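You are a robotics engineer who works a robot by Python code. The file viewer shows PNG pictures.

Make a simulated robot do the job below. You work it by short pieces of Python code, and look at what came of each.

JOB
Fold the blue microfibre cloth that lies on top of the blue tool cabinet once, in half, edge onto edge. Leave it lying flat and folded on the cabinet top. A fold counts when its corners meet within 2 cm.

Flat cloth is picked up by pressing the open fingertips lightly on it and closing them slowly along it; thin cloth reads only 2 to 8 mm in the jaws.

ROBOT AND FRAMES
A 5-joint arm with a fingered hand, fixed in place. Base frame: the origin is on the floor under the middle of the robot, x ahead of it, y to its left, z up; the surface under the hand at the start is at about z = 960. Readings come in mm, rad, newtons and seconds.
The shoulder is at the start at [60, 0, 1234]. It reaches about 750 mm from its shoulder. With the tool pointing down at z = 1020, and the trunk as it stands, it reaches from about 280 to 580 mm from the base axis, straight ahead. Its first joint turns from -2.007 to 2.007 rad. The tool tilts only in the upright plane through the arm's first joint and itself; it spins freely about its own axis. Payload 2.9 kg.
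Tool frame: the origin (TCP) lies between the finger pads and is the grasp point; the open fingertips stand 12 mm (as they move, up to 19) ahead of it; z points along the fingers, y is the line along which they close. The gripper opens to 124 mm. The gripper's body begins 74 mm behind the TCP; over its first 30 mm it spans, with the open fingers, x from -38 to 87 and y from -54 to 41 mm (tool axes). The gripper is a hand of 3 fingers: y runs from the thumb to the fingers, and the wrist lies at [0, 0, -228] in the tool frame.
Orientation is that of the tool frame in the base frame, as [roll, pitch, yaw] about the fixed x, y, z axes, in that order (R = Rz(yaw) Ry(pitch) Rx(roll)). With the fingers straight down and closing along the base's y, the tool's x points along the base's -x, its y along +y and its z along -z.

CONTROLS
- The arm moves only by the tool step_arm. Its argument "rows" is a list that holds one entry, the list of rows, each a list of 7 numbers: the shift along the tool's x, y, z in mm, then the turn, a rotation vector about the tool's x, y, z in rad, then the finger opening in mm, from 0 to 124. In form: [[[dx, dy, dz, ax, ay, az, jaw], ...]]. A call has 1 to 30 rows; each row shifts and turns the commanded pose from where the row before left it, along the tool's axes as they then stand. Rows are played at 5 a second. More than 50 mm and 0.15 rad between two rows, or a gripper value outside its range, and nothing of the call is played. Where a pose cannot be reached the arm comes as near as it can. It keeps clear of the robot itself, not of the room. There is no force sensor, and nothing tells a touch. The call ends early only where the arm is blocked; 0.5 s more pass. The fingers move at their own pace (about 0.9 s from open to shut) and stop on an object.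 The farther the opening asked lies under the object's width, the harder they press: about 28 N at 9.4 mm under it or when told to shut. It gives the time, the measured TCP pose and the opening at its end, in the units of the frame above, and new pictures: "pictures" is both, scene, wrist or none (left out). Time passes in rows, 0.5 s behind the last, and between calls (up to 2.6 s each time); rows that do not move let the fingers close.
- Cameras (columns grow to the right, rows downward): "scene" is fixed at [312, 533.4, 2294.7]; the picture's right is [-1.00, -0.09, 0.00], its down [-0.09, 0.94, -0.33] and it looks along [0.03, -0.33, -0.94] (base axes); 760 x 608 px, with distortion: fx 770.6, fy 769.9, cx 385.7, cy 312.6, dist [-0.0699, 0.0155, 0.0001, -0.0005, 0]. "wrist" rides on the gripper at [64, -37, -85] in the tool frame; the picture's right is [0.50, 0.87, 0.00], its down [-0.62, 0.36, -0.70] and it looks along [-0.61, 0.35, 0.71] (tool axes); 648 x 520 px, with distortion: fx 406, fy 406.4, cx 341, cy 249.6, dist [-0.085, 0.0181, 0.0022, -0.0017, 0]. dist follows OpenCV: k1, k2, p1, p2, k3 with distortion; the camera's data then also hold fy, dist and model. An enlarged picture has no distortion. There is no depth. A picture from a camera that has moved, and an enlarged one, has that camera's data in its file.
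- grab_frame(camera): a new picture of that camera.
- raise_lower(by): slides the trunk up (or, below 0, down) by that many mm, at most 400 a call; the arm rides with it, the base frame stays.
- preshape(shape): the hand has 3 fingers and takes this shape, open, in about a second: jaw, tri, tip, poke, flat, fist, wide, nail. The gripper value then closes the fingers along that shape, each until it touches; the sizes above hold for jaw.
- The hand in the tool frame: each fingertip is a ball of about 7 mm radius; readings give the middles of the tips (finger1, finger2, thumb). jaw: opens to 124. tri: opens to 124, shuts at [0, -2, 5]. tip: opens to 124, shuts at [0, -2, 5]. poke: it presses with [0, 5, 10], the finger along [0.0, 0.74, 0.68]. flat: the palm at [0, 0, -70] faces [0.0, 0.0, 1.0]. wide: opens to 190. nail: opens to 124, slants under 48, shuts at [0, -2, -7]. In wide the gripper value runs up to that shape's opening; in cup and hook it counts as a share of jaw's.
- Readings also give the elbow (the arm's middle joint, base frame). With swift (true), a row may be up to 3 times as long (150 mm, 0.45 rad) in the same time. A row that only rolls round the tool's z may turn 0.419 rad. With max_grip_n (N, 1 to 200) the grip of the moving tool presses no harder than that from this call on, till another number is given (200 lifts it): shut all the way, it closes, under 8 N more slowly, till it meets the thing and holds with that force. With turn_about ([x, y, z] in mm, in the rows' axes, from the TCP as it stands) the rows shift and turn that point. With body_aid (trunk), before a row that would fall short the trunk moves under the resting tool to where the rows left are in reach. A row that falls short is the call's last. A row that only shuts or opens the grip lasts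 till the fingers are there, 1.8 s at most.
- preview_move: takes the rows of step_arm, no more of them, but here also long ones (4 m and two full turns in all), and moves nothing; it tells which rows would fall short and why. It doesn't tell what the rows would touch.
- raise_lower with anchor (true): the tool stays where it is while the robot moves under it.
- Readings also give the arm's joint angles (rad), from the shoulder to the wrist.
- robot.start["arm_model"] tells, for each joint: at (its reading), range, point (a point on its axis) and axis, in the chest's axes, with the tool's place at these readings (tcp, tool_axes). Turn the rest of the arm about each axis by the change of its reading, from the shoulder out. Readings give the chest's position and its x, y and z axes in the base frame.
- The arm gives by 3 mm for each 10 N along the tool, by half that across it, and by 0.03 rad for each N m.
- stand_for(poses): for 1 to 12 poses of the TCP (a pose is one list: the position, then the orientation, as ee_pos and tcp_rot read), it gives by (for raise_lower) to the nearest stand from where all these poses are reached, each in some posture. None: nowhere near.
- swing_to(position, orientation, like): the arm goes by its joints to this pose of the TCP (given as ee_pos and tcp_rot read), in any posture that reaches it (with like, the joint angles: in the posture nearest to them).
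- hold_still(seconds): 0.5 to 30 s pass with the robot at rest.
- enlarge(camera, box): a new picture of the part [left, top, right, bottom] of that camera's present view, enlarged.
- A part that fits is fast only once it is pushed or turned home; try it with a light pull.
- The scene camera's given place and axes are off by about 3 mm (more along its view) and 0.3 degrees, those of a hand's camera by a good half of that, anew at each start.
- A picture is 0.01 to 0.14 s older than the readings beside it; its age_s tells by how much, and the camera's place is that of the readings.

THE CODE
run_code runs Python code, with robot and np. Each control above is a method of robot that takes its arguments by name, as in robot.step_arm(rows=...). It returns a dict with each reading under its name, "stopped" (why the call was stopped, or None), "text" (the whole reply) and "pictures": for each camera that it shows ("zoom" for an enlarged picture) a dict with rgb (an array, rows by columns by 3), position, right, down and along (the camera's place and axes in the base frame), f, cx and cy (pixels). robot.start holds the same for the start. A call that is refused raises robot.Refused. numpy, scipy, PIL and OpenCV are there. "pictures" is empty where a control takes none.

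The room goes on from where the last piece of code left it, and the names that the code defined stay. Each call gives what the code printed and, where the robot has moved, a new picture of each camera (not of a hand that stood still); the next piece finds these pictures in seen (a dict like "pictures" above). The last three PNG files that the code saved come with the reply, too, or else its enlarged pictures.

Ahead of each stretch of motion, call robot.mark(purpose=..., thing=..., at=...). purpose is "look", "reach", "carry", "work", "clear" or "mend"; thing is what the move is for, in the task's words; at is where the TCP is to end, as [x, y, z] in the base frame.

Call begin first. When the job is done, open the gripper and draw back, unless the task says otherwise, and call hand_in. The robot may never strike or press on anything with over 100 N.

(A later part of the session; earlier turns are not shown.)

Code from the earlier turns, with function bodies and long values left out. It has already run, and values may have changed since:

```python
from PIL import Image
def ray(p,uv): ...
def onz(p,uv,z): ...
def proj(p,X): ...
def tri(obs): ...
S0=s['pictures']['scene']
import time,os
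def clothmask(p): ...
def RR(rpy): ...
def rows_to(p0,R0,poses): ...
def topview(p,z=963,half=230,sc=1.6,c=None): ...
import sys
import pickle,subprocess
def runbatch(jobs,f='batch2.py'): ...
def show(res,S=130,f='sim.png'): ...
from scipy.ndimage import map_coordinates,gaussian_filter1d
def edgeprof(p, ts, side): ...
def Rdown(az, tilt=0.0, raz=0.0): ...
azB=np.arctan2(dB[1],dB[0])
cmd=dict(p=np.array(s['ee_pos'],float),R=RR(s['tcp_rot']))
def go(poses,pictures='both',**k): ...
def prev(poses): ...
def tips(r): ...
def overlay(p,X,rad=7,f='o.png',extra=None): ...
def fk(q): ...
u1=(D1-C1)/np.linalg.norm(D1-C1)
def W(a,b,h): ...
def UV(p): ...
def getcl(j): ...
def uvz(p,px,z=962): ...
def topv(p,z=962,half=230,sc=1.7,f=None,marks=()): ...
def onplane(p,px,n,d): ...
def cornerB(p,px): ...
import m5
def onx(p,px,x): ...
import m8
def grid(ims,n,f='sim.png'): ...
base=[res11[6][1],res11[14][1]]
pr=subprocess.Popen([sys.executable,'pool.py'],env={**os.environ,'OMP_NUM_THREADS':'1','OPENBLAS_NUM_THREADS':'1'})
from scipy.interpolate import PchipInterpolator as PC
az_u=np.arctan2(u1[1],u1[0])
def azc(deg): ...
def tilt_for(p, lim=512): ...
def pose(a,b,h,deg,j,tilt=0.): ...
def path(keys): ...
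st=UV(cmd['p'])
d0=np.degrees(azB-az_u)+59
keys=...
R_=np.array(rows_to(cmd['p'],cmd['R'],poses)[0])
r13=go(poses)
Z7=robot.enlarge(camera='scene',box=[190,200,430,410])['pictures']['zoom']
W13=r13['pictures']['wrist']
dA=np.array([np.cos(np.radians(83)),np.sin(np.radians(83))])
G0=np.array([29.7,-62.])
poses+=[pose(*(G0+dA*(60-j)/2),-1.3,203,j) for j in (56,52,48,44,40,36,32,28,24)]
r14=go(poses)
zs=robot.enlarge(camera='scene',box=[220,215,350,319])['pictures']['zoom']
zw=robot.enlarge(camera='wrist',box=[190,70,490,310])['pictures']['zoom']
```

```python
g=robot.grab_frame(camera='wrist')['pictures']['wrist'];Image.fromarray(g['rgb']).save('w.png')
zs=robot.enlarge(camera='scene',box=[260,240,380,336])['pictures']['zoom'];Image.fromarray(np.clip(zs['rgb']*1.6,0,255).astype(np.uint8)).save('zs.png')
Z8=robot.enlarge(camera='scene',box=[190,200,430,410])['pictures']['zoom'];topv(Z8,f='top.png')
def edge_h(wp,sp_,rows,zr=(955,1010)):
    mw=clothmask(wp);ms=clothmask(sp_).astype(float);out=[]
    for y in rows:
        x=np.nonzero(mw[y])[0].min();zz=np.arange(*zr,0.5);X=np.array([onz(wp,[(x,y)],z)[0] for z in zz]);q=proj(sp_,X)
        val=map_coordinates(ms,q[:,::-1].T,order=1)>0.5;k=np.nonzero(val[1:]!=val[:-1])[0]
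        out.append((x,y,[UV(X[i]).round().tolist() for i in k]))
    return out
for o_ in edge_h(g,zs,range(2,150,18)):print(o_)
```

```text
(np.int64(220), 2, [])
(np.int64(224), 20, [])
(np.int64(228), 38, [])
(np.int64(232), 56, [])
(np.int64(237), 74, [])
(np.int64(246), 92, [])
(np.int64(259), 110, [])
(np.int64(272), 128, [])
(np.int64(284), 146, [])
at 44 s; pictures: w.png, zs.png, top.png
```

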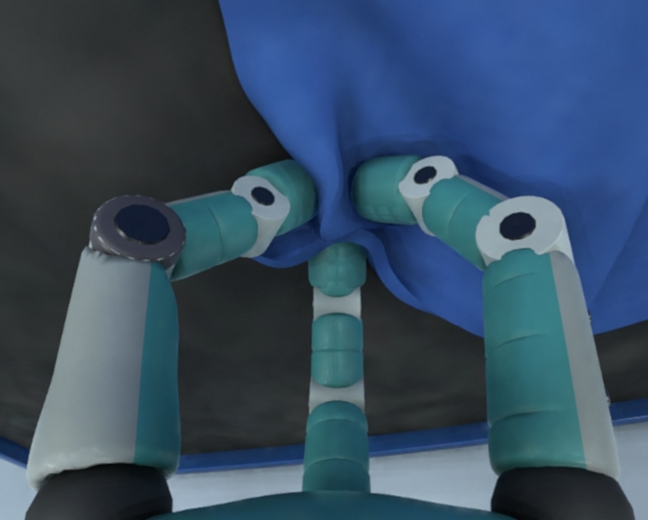

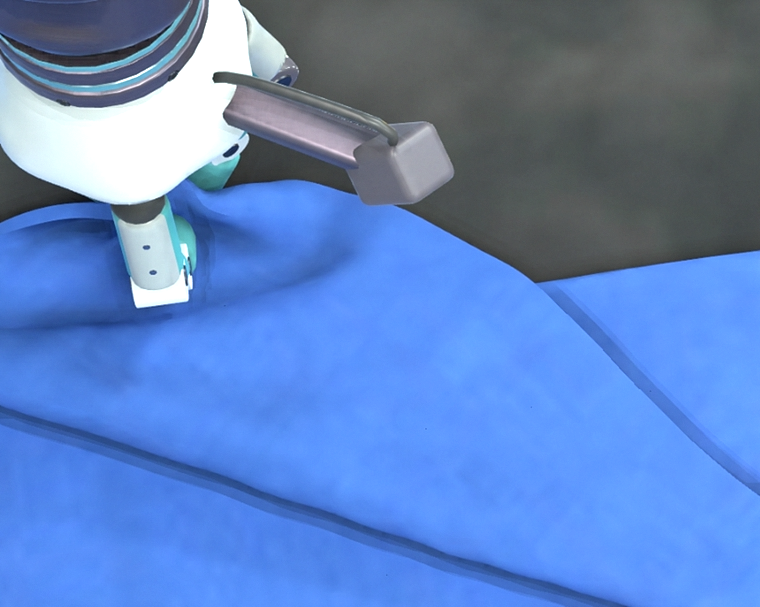

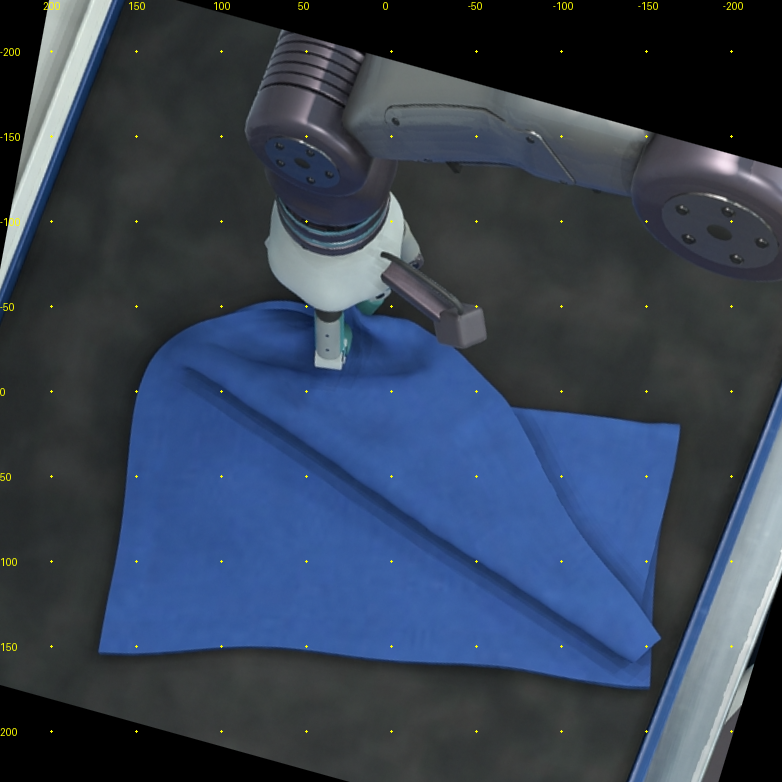

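```python
open('m14.py','w').write(r'''
from m12 import *
from scipy.interpolate import PchipInterpolator as PC
def st4(job):
    dd,name,keys=job;cl=ld(dd);sn=[];e=cl.st.copy()
    K=np.array([[k[0]*1e-3-0.005,k[1]*1e-3,k[2]*1e-3,np.radians(k[3]-90),0.0088] for k in keys]);K=np.vstack([e,K])
    t=np.r_[0,np.cumsum(np.linalg.norm(np.diff(K[:,:3],axis=0),axis=1))];P=PC(t,K)(np.linspace(0,t[-1],40))
    cl.play(P,snap=sn,ns=3,speed=0.16)
    e1=cl.st.copy();o=np.array([0.7,0.7,0,0,0])
    cl.play([e1,e1+o*0.02+[0,0,0,0,0.02],e1+o*0.055+[0,0,0.0,0,0.028],e1+o*0.08+[0,0,0.04,0,0.03]],T=0.8);cl.wait(0.35);sn.append(cl.x.copy())
    return name,dict(cl.__dict__),sn
''')
G2=runbatch(('m12','gr',[(b,0.9,h_,0.037,0.016) for b in base for h_ in('AD',)]+[(base[0],0.9,None,0.037,0.016)]),'pool.py')
paths={'a':[(25,10,45,60),(45,65,50,40),(85,95,35,40),(105,105,22,45)],
'b':[(5,20,45,50),(10,80,50,20),(55,115,40,20),(105,115,22,35)],
'c':[(5,20,25,50),(10,80,28,20),(55,115,25,20),(105,115,22,35)],
'd':[(5,20,45,83),(10,80,50,83),(55,115,40,70),(105,115,22,60)],
'e':[(15,10,70,40),(25,75,85,0),(65,110,55,0),(105,115,22,20)],
'f':[(25,10,22,60),(45,65,24,40),(85,95,24,40),(105,105,22,45)]}
def bg(mod,fn,jobs,wait=200):
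    global pr
    pickle.dump((mod,fn,jobs),open('jobs.pk','wb'))
    if os.path.exists('res.pk'):os.remove('res.pk')
    pr=subprocess.Popen([sys.executable,'pool.py'],env={**os.environ,'OMP_NUM_THREADS':'1','OPENBLAS_NUM_THREADS':'1'})
    try: pr.wait(wait);return pickle.load(open('res.pk','rb'))
    except subprocess.TimeoutExpired: print('still running')
res14=bg('m14','st4',[(g_,n_,k_) for n_,k_ in paths.items() for g_ in G2])
grid([m5.dr(m8.ld(dd),x,S=120,el=1.45,txt=str(j)) for j,dd,sn in res14 for x in sn],12)
print([(j,m8.ld(dd).err()) for j,dd,sn in res14])
```

```text
11.739919662475586
[('a', [0, 0]), ('a', [14, 7]), ('a', [1, 13]), ('b', [1, 24]), ('b', [4, 0]), ('b', [0, 0]), ('c', [4, 16]), ('c', [19, 1]), ('c', [4, 32]), ('d', [1, 32]), ('d', [10, 6]), ('d', [1, 3]), ('e', [1, 0]), ('e', [14, 7]), ('e', [2, 42]), ('f', [4, 39]), ('f', [22, 10]), ('f', [0, 17])]
at 44 s; pictures: sim.png
```

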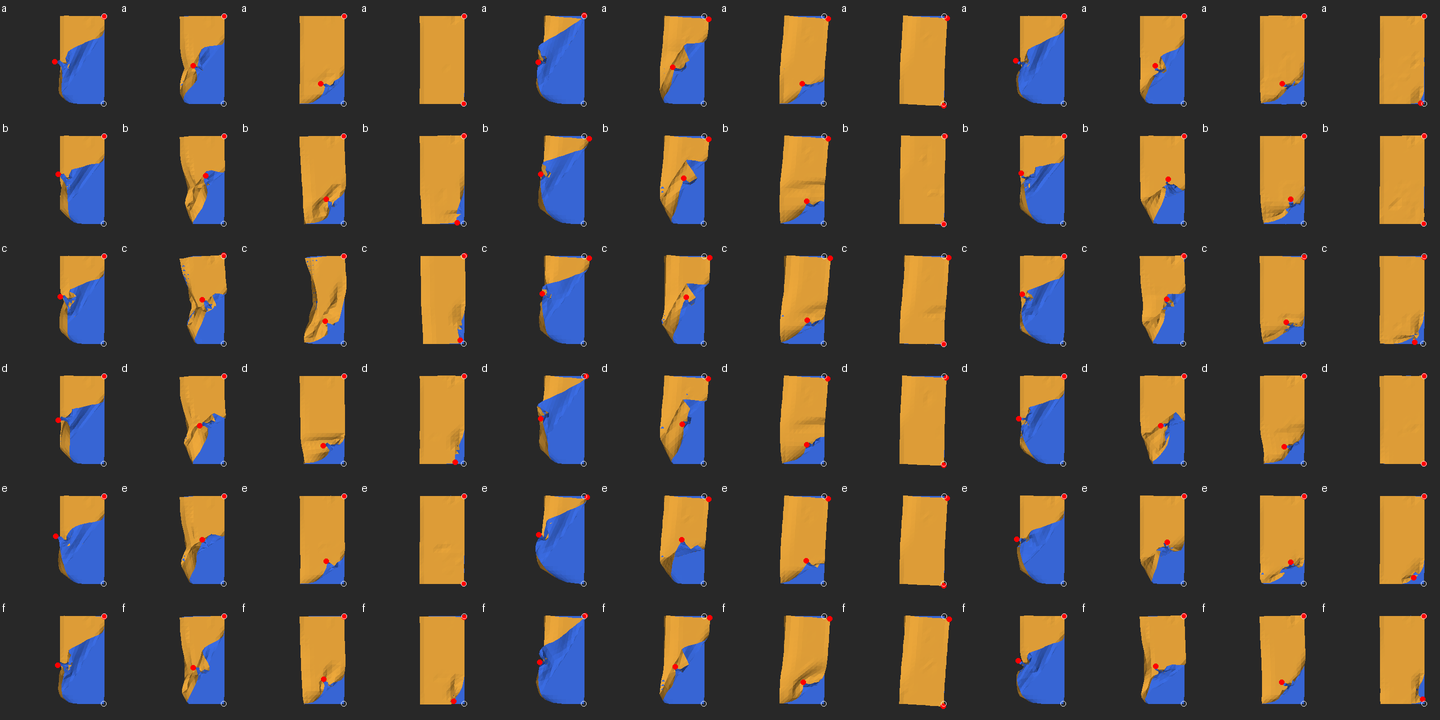

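```python
st=UV(cmd['p'])
poses=[pose(*(st[:2]+dA*a),h,203,j) for a,h,j in ((2,-1,18),(4,-0.5,12),(6,0,6),(7,0.5,0),(7,0.5,0),(7,0.5,0))]
s0=st[:2]+dA*7
keys=[(0,*s0,0.5,203,0,0),(1,s0[0],s0[1]+1,5,203,0,0),(3,s0[0]-3,s0[1]+11,21,198,0,0),(6,22,-2,37,186,0,0),(9,19,20,42,175,0,0)]
poses+=path(keys)
prev(poses)
robot.mark(purpose='work',thing='fold the blue microfibre cloth: far right corner onto far left corner',at=[float(x) for x in W(105,110,18)])
r15=go(poses)
Z9=robot.enlarge(camera='scene',box=[190,200,430,410])['pictures']['zoom'];topv(Z9,f='top.png')
```

```text
every row is in reach
fingertips at the last pose, as now bent (base frame): [[520.0, 67.0, 1012.0], [526.0, 47.0, 1012.0], [506.0, 51.0, 1012.0]]
time_s: 47.1
ee_pos: [517.3, 55.5, 1016.3]
tcp_rot: [3.14, 0.003, 1.85]
gripper_width: 15.9
shape: jaw
fingertips: [[8.3, 3.2, 2.2], [-7.6, 5.3, 1.9], [0.3, -8.9, 2.2]]
joint angles: [-0.117, 0.998, 0.0, 1.274, 0.0, 0.867, -0.162]
elbow: [322.4, 30.7, 1363.5]
joints allow a turn about the tool's z of: [3.142, -2.793]
trunk travel left (down, up): [-775.0, 215.0]
chest position: [0.6, 0.7, 1233.8]
chest axes: [[1.0, 0.0, -0.0011], [0.0, 1.0, -0.0014], [0.0011, 0.0014, 1.0]]
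stopped None cmd [ 517.5   56.3 1014. ] diff [-0.2 -0.8  2.3]
at 47 s; pictures: scene, wrist, top.png
```

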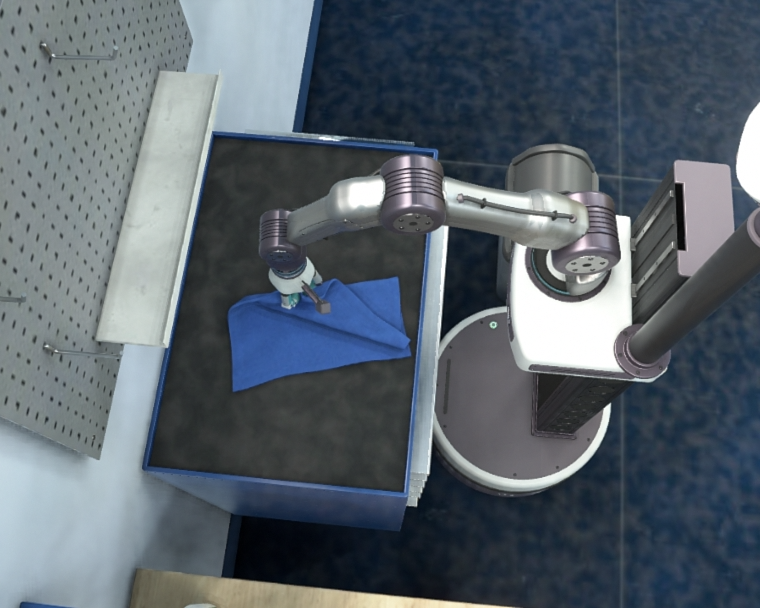

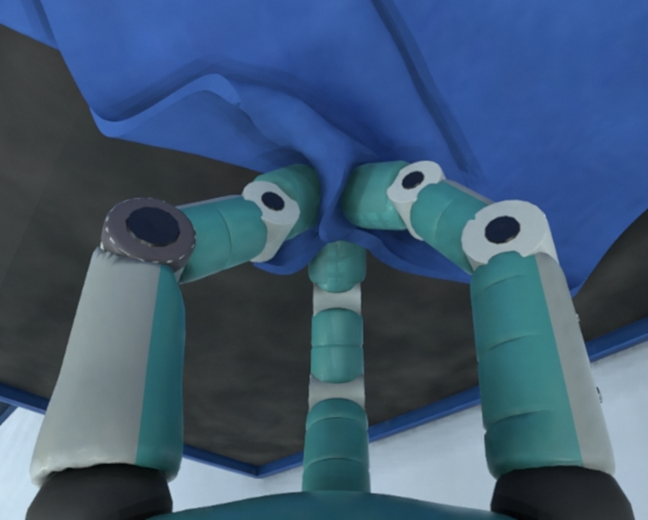

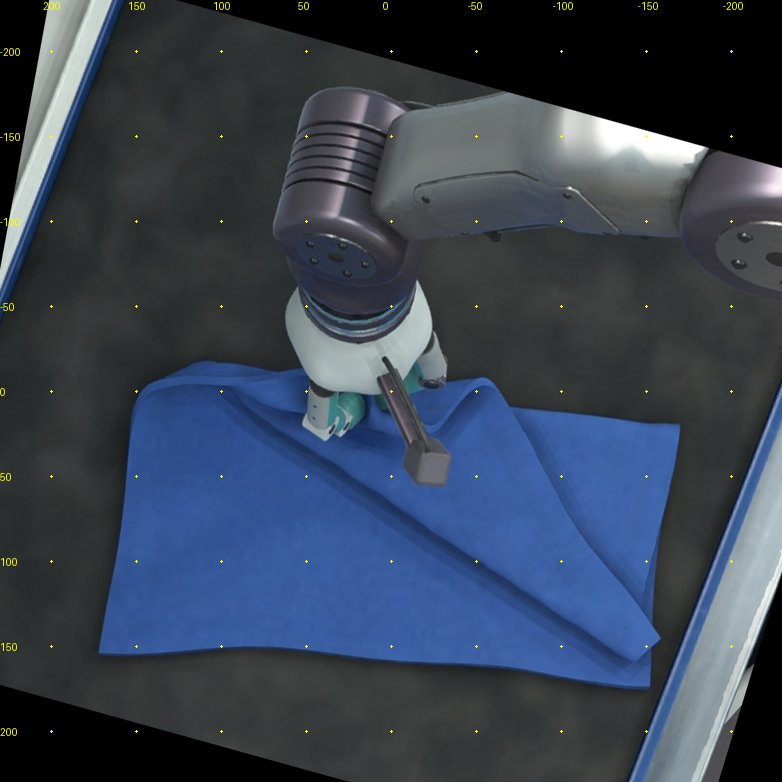

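```python
st=UV(cmd['p'])
keys=[(0,*st,175,0,0),(1,19,25,43,173,0,0),(4,23,56,47,159,0,0),(7,38,84,45,150,0,0),(8,42,88,44,149,0,0)]
r16=go(path(keys))
Z10=robot.enlarge(camera='scene',box=[190,200,430,410])['pictures']['zoom'];topv(Z10,f='top.png')
```

```text
time_s: 49.3
ee_pos: [515.0, 126.3, 1016.9]
tcp_rot: [-3.14, 0.0, 1.398]
gripper_width: 15.6
shape: jaw
fingertips: [[7.3, 4.3, 2.1], [-7.6, 5.3, 1.9], [0.3, -8.9, 2.2]]
joint angles: [-0.269, 1.04, 0.0, 1.171, 0.0, 0.932, 0.442]
elbow: [317.2, 73.0, 1354.7]
joints allow a turn about the tool's z of: [2.443, -3.316]
trunk travel left (down, up): [-775.0, 215.0]
chest position: [1.2, 0.9, 1233.4]
chest axes: [[1.0, 0.0, -0.0011], [0.0, 1.0, -0.0016], [0.0011, 0.0016, 1.0]]
stopped None cmd [ 514.7  128.  1016. ] diff [ 0.3 -1.7  0.9]
at 49 s; pictures: scene, wrist, top.png
```

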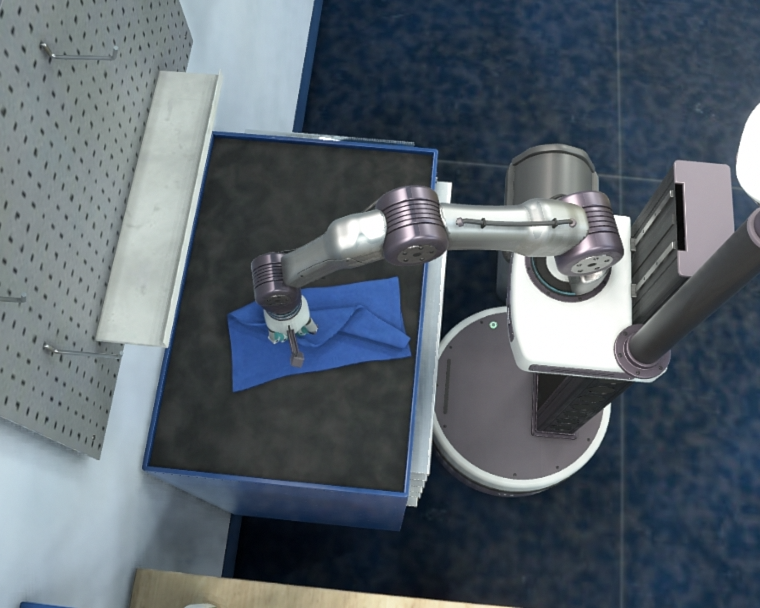

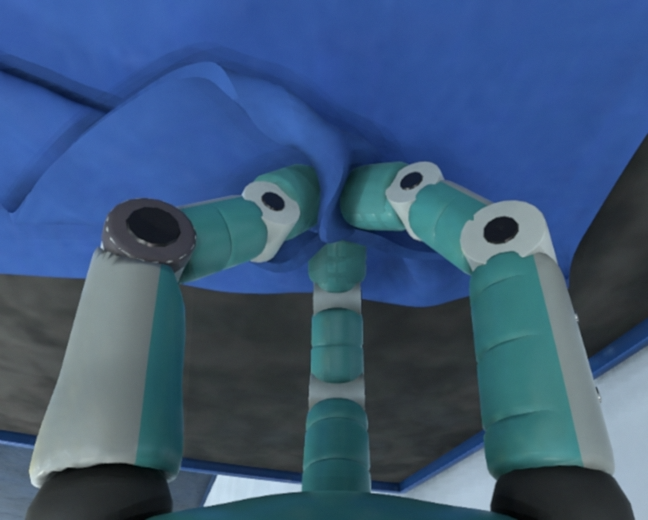

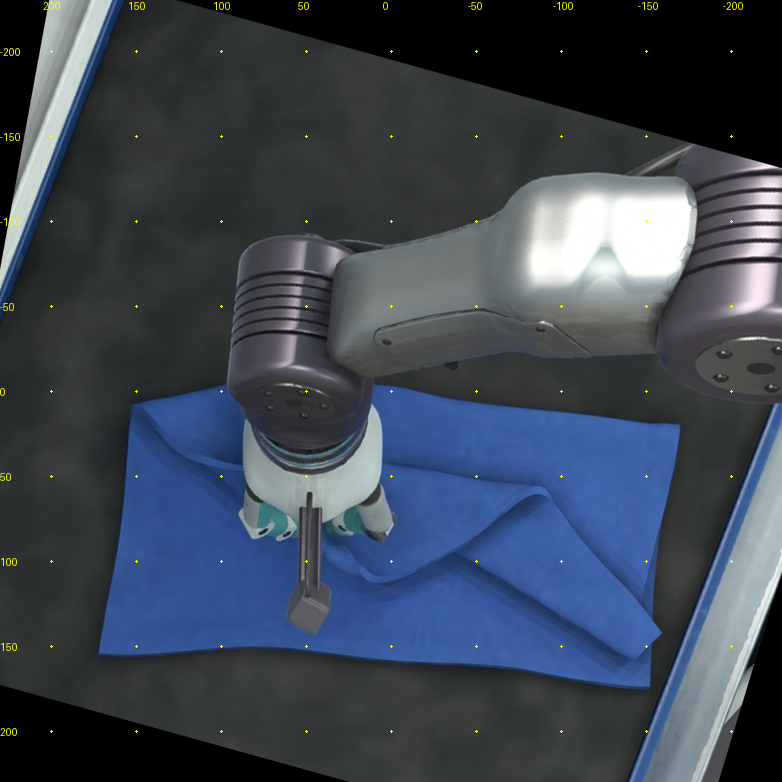

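```python
st=UV(cmd['p'])
keys=[(0,*st,149,0,0),(1,45,91,44,149,0,0),(4,69,108,41,149,0,1),(7,95,116,36,150,0,4),(8,99,117,35,150,0,4.5)]
poses=path(keys);prev(poses)
r17=go(poses)
Z11=robot.enlarge(camera='scene',box=[190,230,430,422])['pictures']['zoom'];topv(Z11,f='top.png')
```

```text
every row is in reach
fingertips at the last pose, as now bent (base frame): [[563.0, 180.0, 1007.0], [562.0, 165.0, 1006.0], [549.0, 175.0, 1005.0]]
time_s: 51.5
ee_pos: [558.6, 174.3, 1008.5]
tcp_rot: [3.076, -0.034, 1.413]
gripper_width: 15.7
shape: jaw
fingertips: [[7.3, 4.3, 2.1], [-7.6, 5.3, 1.9], [0.3, -8.9, 2.2]]
joint angles: [-0.333, 1.239, 0.0, 0.75, 0.0, 1.079, 0.492]
elbow: [329.2, 92.8, 1299.9]
joints allow a turn about the tool's z of: [2.443, -3.491]
trunk travel left (down, up): [-775.0, 215.0]
chest position: [1.4, 1.2, 1233.4]
chest axes: [[1.0, 0.0, -0.0013], [0.0, 1.0, -0.0018], [0.0013, 0.0018, 1.0]]
stopped None cmd [ 557.6  175.4 1007. ] diff [ 1.  -1.1  1.5]
at 51 s; pictures: scene, wrist, top.png
```

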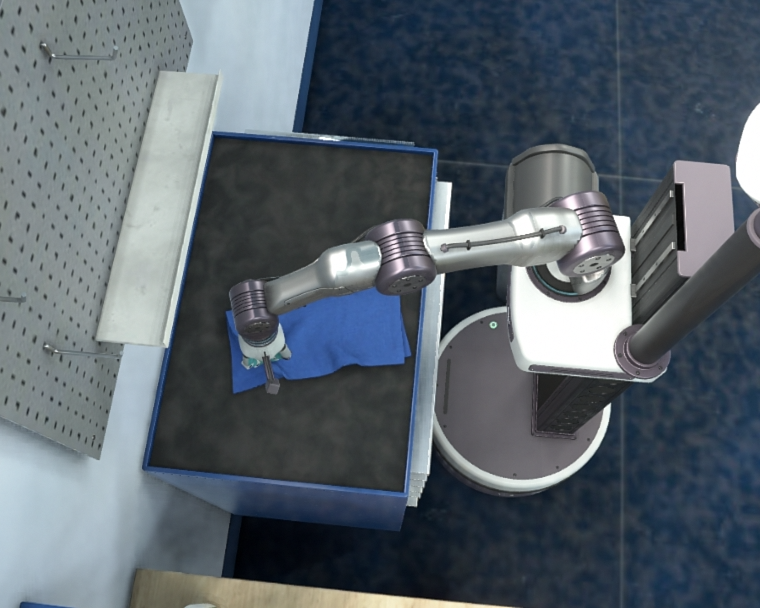

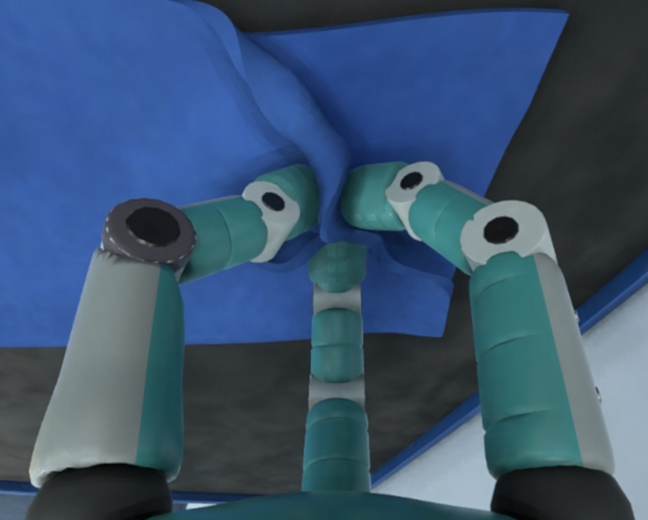

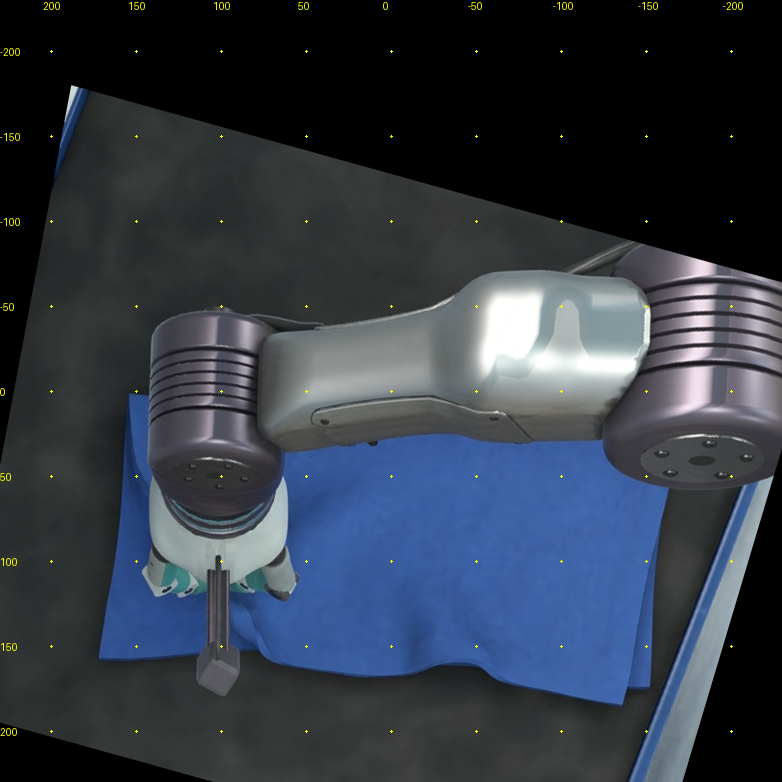

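```python
def zoomsave(cam,box,f,g=1.35):
    p=robot.enlarge(camera=cam,box=box)['pictures']['zoom'];Image.fromarray(np.clip(p['rgb']*g,0,255).astype(np.uint8)).save(f);return p
za=zoomsave('scene',[310,290,425,382],'za.png')
zb=zoomsave('scene',[215,300,340,400],'zb.png')
zw=zoomsave('wrist',[160,0,600,352],'w.png')
W17=r17['pictures']['wrist']
print('D, fold corner, fold',uvz(W17,[(568,13)],962),uvz(W17,[(443,337),(300,343),(30,347)],966))
```

```text
D, fold corner, fold [[172.3 161. ]] [[161.3  -9.4]
 [ 78.4  -5.9]
 [-70.6   3.4]]
at 51 s; pictures: za.png, zb.png, w.png
```

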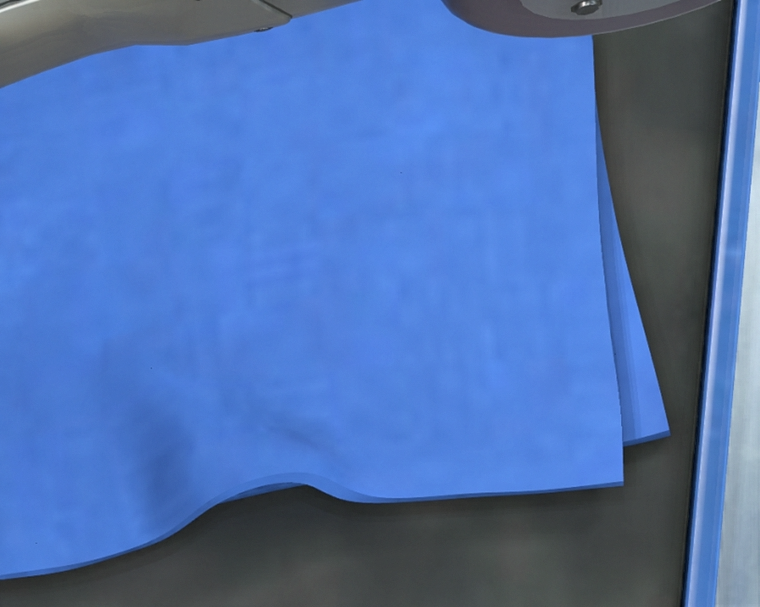

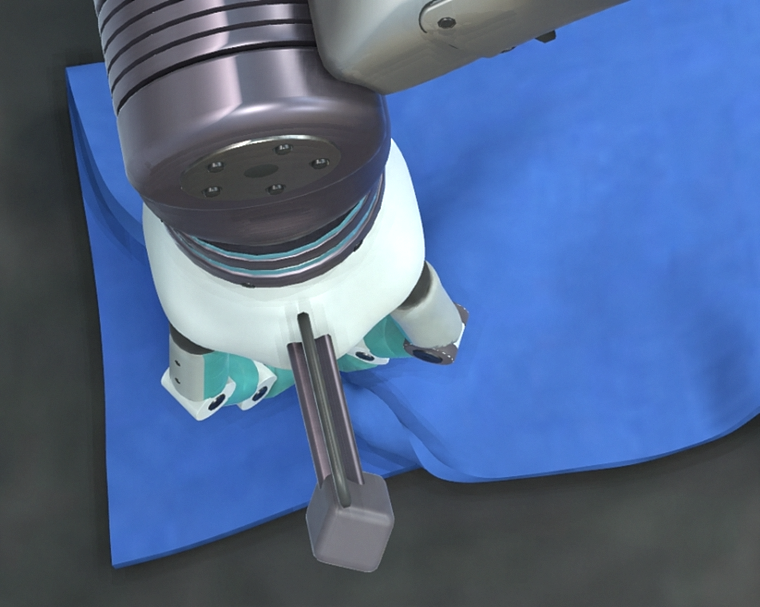

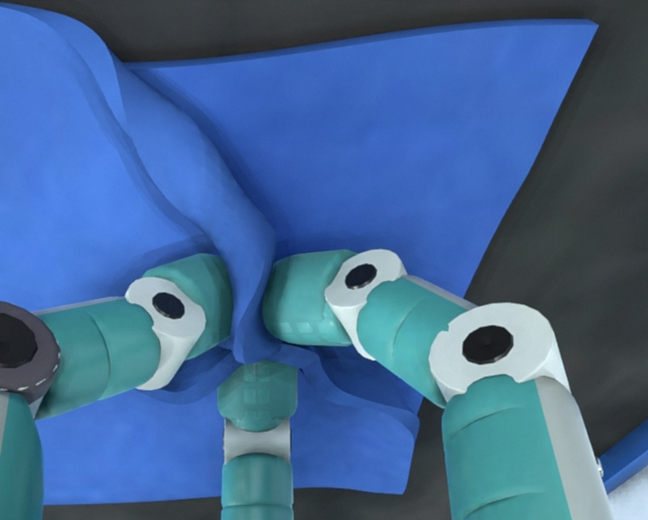

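```python
open('m15.py','w').write(r'''
from m14 import *
def car(job):
    dd,ks,mus=job;cl=ld(dd);cl.K=cl.K*ks;cl.mus=mus;cl.mu=1.2;cl.wait(0.2);grabA2(cl,'AD',0.037,0.016);sn=[]
    for keys in ([(24,-15,30,70),(19,20,46,55)],[(23,56,51,39),(42,88,48,29)],[(69,108,45,29),(99,117,39,30)]):
        K=np.array([[k[0]*1e-3-0.008,k[1]*1e-3,k[2]*1e-3,np.radians(k[3]-90),0.0088] for k in keys]);cl.play(np.vstack([cl.st,K]),speed=0.13,snap=sn)
    return job[1:],dict(cl.__dict__),sn
''')
res15=bg('m15','car',[(b,k_,m_) for b in base for k_,m_ in((1,1.3),(0.55,1.3),(0.3,1.3),(0.18,1.3))])
ims=[]
for j,dd,sn in res15:
    cl=m8.ld(dd);ims+=[m5.dr(cl,x,S=160,el=1.45,txt=str(j)) for x in sn]
    st_=cl.st.copy();st_[3]+=np.radians(120);ims.append(m8.wview(cl,cl.x,st_)[:,20:180])
grid(ims,8)
```

```text
at 51 s; pictures: sim.png
```

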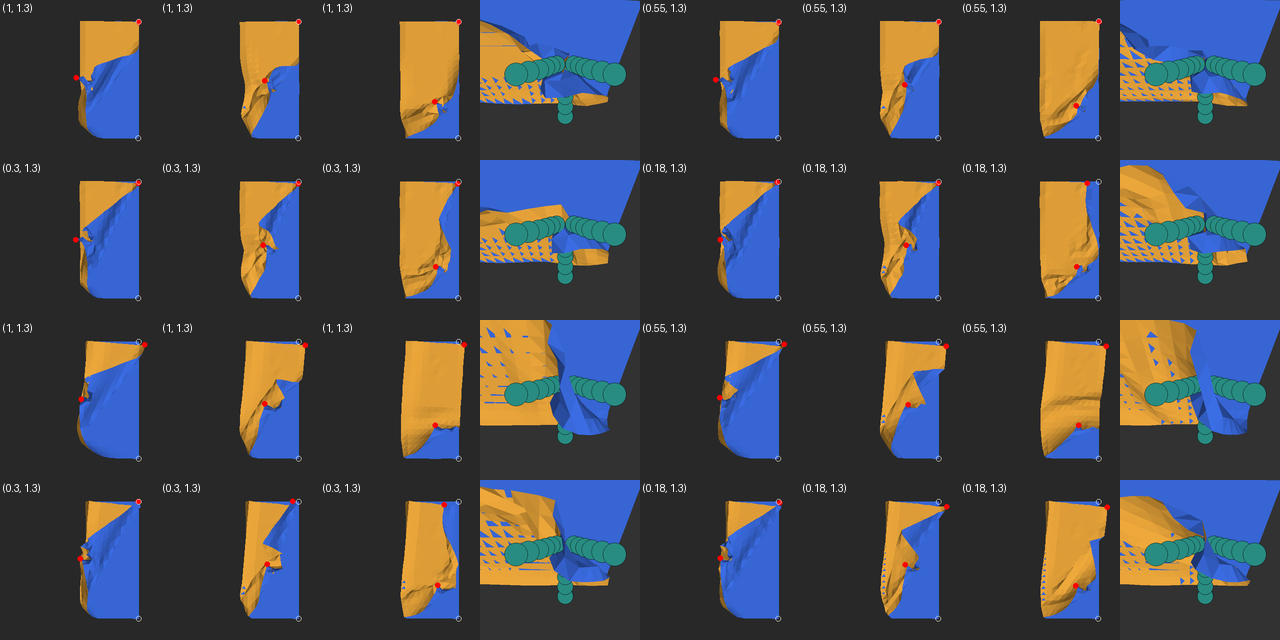

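```python
open('m16.py','w').write(r'''
from m15 import *
def rl(job):
    dd,dx,dy,z,sp,ang,L,r1=job;cl=ld(dd);e=cl.st.copy();sn=[]
    e1=e+[dx*1e-3,dy*1e-3,0,np.radians(sp),0];e1[2]=z*1e-3
    cl.play([e,e1],T=0.3);a=np.radians(ang);o=np.array([np.cos(a),np.sin(a),0,0,0])*L*1e-3;R=np.array([0,0,0,0,r1*1e-3-0.0088])
    cl.play([e1,e1+o*0.2+R*0.8,e1+o*0.5+R,e1+o*0.8+R,e1+o+R+[0,0,0.04,0,0]],T=1.0)
    cl.wait(0.35);return job[1:],dict(cl.__dict__)
''')
opts=[(0,0,22,0,40,0,40),(0,0,22,0,40,100,37),(0,0,30,0,40,100,22),(10,0,22,0,30,100,22),(10,0,14,0,30,100,30),(12,0,22,25,45,100,37),(10,-5,22,-30,20,100,37)]
res16=bg('m16','rl',[(res15[i][1],*o) for i in (1,2,3,6,7) for o in opts],230)
grid([m5.dr(m8.ld(dd),dd['x'],S=175,el=1.45,txt=str(j).replace(' ','')) for j,dd in res16],7)
for k,o in enumerate(opts):print(o,[m8.ld(res16[i*7+k][1]).err()[1] for i in range(5)])
```

```text
(0, 0, 22, 0, 40, 0, 40) [69, 102, 35, 84, 116]
(0, 0, 22, 0, 40, 100, 37) [6, 57, 32, 72, 71]
(0, 0, 30, 0, 40, 100, 22) [6, 71, 34, 71, 5]
(10, 0, 22, 0, 30, 100, 22) [5, 2, 33, 72, 0]
(10, 0, 14, 0, 30, 100, 30) [6, 72, 5, 71, 70]
(12, 0, 22, 25, 45, 100, 37) [5, 81, 32, 72, 7]
(10, -5, 22, -30, 20, 100, 37) [5, 2, 33, 64, 69]
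at 51 s; pictures: sim.png
```

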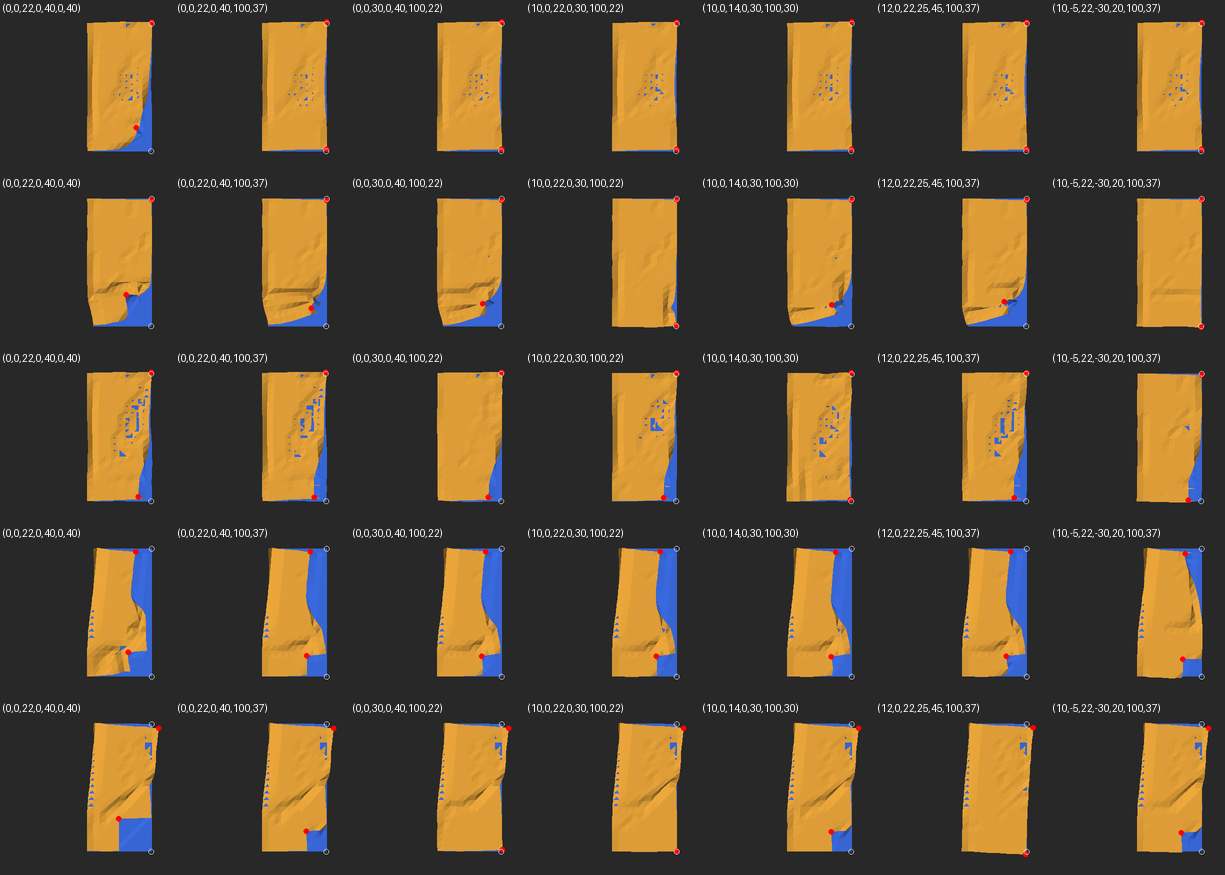

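```python
st=UV(cmd['p'])
keys=[(0,*st,150,0,4.5),(2,104,117.5,28,150,0,5.3),(4,109,118,20,150,0,6.5)]
poses=path(keys)+[pose(110,118.5,19,150,12,6.8),pose(113,120,19,150,22,7.5),pose(118,123,19,150,30,9),pose(122,125.5,19,150,34,10)]
prev(poses)
r18=go(poses)
zb=zoomsave('scene',[205,305,330,405],'zb.png')
zw=zoomsave('wrist',[160,20,600,372],'w.png')
```

```text
every row is in reach
fingertips at the last pose, as now bent (base frame): [[582.0, 196.0, 991.0], [580.0, 181.0, 990.0], [568.0, 191.0, 989.0]]
time_s: 54.0
ee_pos: [575.8, 190.4, 990.5]
tcp_rot: [2.99, -0.082, 1.417]
gripper_width: 34.8
shape: jaw
fingertips: [[20.7, 12.2, 4.7], [-20.4, 12.5, 5.0], [-0.3, -23.6, 4.7]]
joint angles: [-0.351, 1.283, 0.0, 0.735, 0.0, 0.949, 0.51]
elbow: [332.6, 98.9, 1287.0]
joints allow a turn about the tool's z of: [2.443, -3.491]
trunk travel left (down, up): [-775.0, 215.0]
chest position: [1.4, 1.2, 1233.4]
chest axes: [[1.0, 0.0, -0.0013], [0.0, 1.0, -0.0019], [0.0013, 0.0019, 1.0]]
stopped None cmd [576.1 191.6 991. ] diff [-0.3 -1.2 -0.5]
at 54 s; pictures: scene, wrist, zb.png, w.png
```

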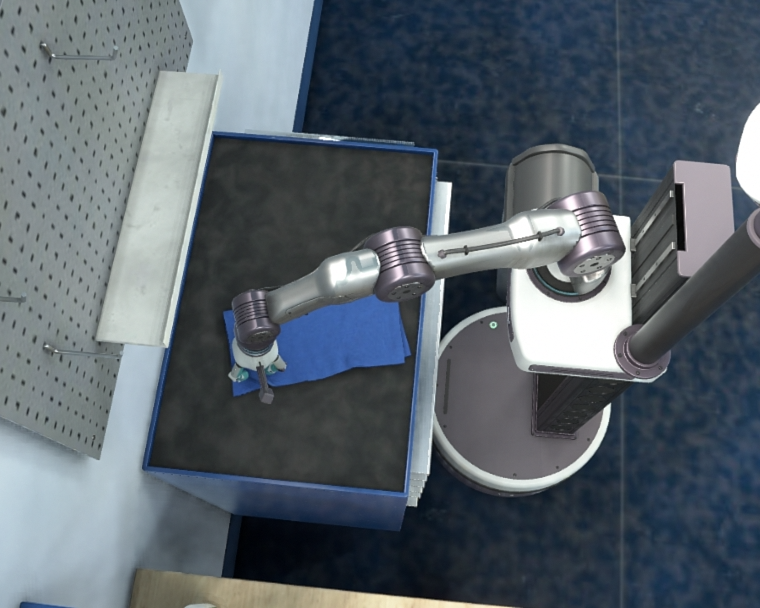

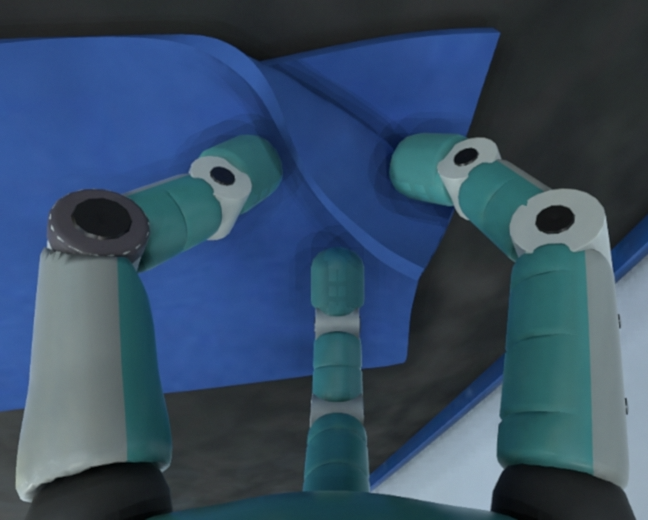

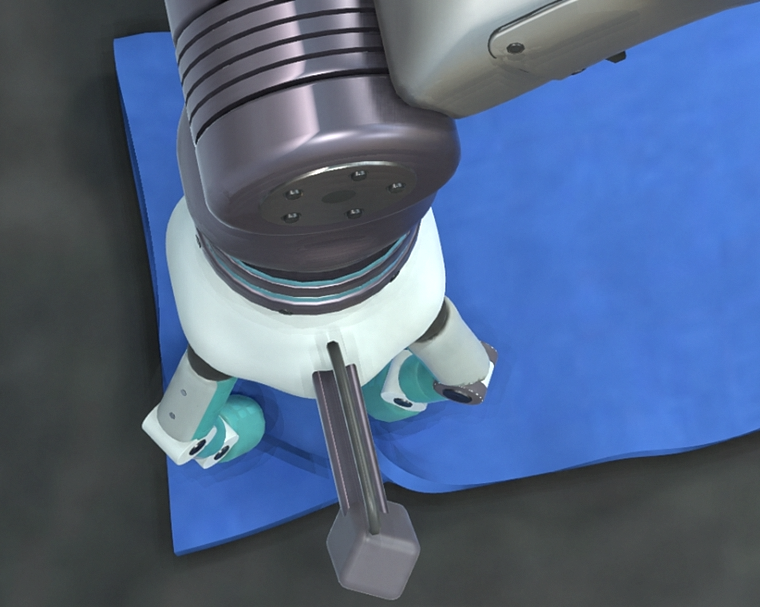

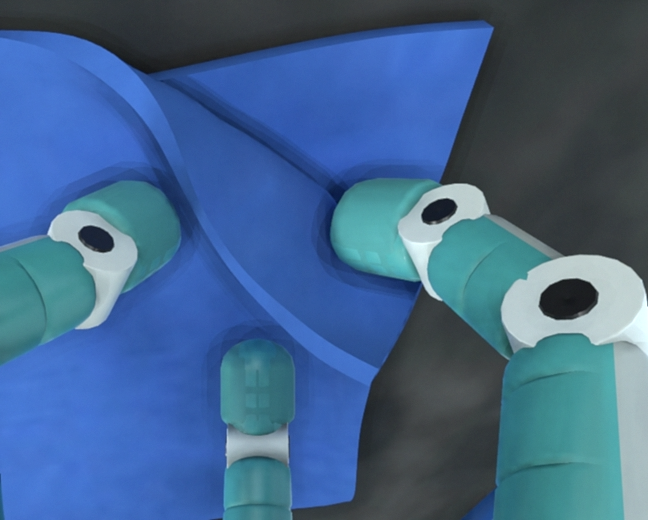

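```python
st=UV(cmd['p']);o=np.array([0.77,0.64])
poses=[pose(*(st[:2]+o*a),h,150,j,t) for a,h,j,t in ((3,19.5,38,10.8),(9,20.5,42,12.2),(16,21.5,46,14),(23,22,46,15.8),(29,22.5,46,17.2),(33,23,46,18.2))]
prev(poses)
r19=go(poses)
zb=zoomsave('scene',[195,315,320,415],'zb.png')
```

```text
every row is in reach
fingertips at the last pose, as now bent (base frame): [[608.0, 238.0, 998.0], [602.0, 197.0, 991.0], [571.0, 223.0, 985.0]]
time_s: 55.5
ee_pos: [592.6, 218.2, 996.0]
tcp_rot: [2.872, -0.159, 1.43]
gripper_width: 45.3
shape: jaw
fingertips: [[25.5, 15.2, 4.9], [-26.8, 14.7, 4.8], [0.0, -29.4, 5.5]]
joint angles: [-0.387, 1.253, 0.0, 0.817, 0.0, 0.757, 0.548]
elbow: [327.6, 109.8, 1295.7]
joints allow a turn about the tool's z of: [2.443, -3.491]
trunk travel left (down, up): [-775.0, 215.0]
chest position: [1.3, 1.4, 1233.4]
chest axes: [[1.0, 0.0, -0.0012], [0.0, 1.0, -0.002], [0.0012, 0.002, 1.0]]
stopped None cmd [592.3 220.4 995. ] diff [ 0.3 -2.2  1. ]
at 56 s; pictures: scene, wrist, zb.png
```

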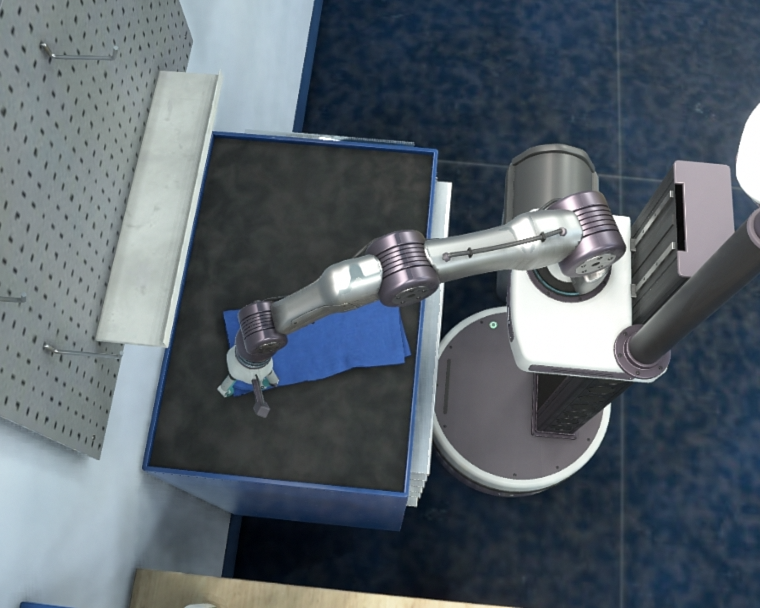

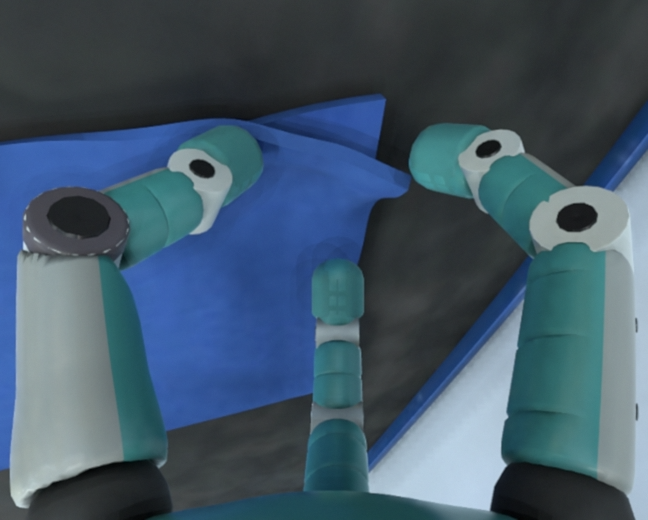

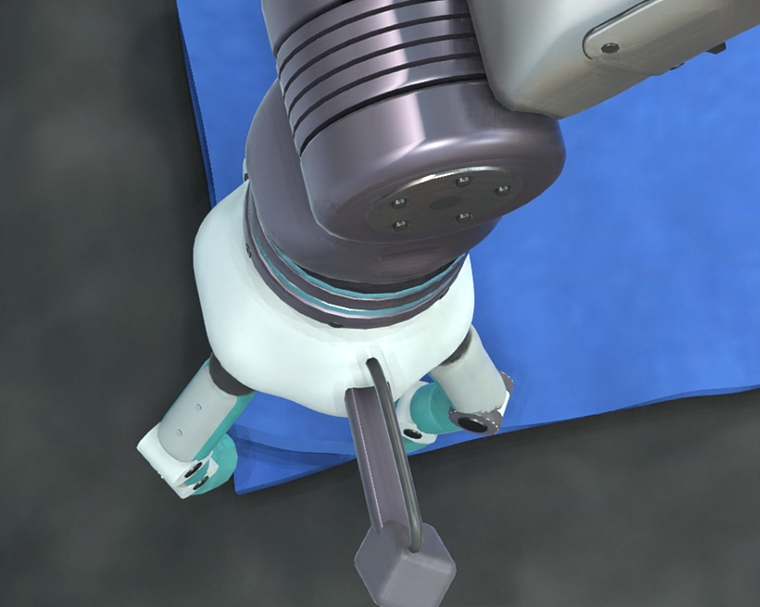

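```python
st=UV(cmd['p'])
poses=[pose(st[0]+a,st[1]+b,h,150,j,t) for a,b,h,j,t in ((2,1,26,58,18.7),(4,2,33,70,19.2),(3,1,44,74,19),(-1,-1,55,74,18.2),(-4,-3,61,74,17.6))]
prev(poses)
robot.mark(purpose='clear',thing='far corner of the blue microfibre cloth',at=[float(x) for x in poses[-1][0]])
r20=go(poses)
zb=zoomsave('scene',[195,315,320,415],'zb.png')
za=zoomsave('scene',[310,290,425,382],'za.png')
```

```text
every row is in reach
fingertips at the last pose, as now bent (base frame): [[609.0, 238.0, 1037.0], [602.0, 187.0, 1029.0], [564.0, 220.0, 1022.0]]
time_s: 56.8
ee_pos: [590.3, 214.2, 1034.2]
tcp_rot: [2.874, -0.158, 1.43]
gripper_width: 73.7
shape: jaw
fingertips: [[38.6, 22.8, 4.9], [-38.1, 22.3, 4.9], [-0.3, -43.1, 5.0]]
joint angles: [-0.382, 1.161, 0.0, 0.86, 0.0, 0.81, 0.545]
elbow: [321.4, 105.3, 1322.6]
joints allow a turn about the tool's z of: [2.443, -3.491]
trunk travel left (down, up): [-775.0, 215.0]
chest position: [1.2, 1.2, 1233.4]
chest axes: [[1.0, 0.0, -0.0012], [0.0, 1.0, -0.0019], [0.0012, 0.0019, 1.0]]
stopped None cmd [ 589.6  216.1 1033. ] diff [ 0.7 -1.9  1.2]
at 57 s; pictures: scene, wrist, zb.png, za.png
```

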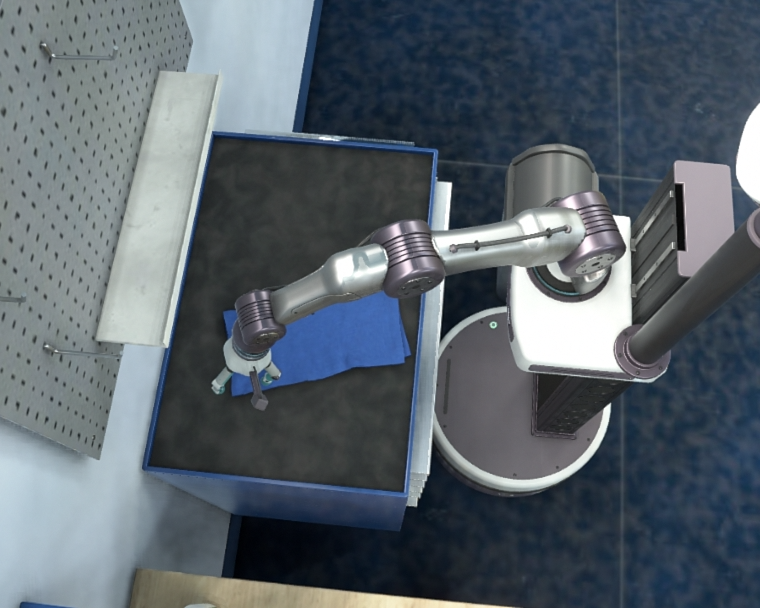

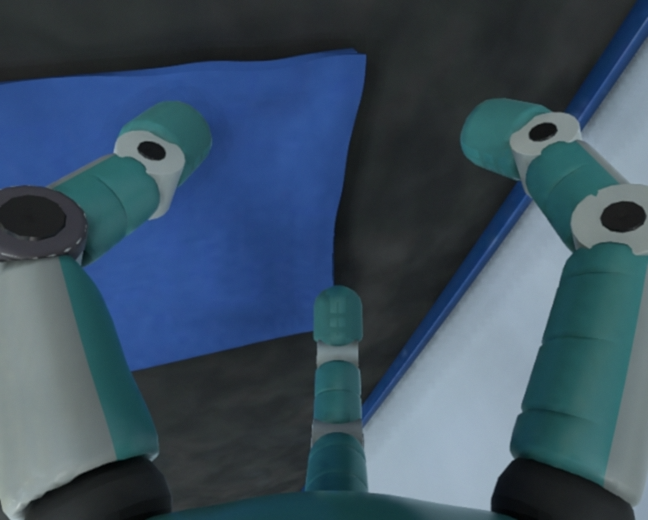

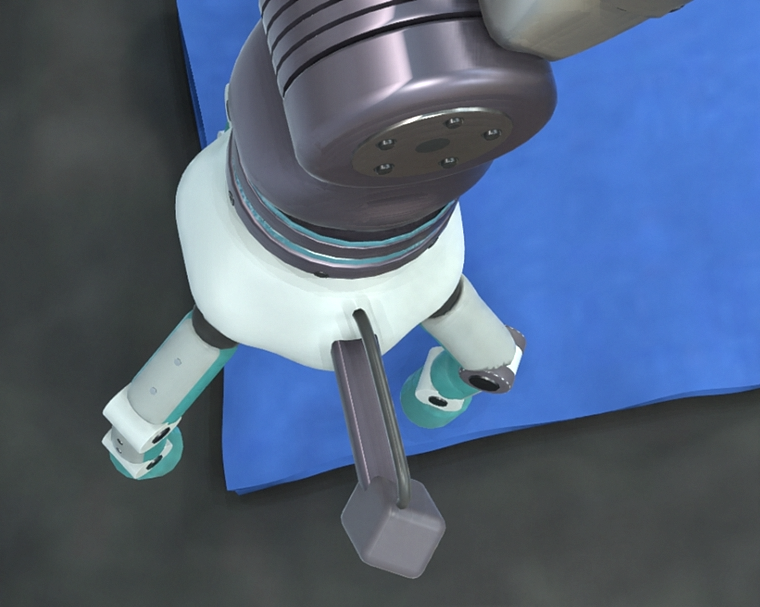

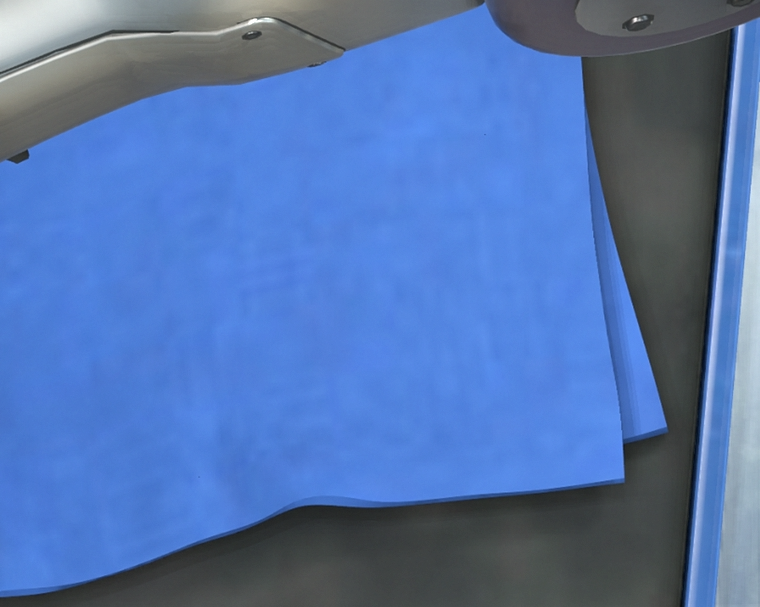

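```python
q=proj(S0,[W(-144,179,-9)])[0];print(q)
zc=zoomsave('scene',[int(q[0]-25),int(q[1]-20),int(q[0]+25),int(q[1]+20)],'zc.png')
zd=zoomsave('wrist',[310,15,410,95],'zd.png')
Z12=robot.enlarge(camera='scene',box=[190,230,430,422])['pictures']['zoom'];topv(Z12,f='top.png')
print(uvz(za,[(623.5,480),(667,430)],963.5))
```

```text
[407.8 358.9]
[[-136.1  184.5]
 [-151.4  174.1]]
at 57 s; pictures: zc.png, zd.png, top.png
```

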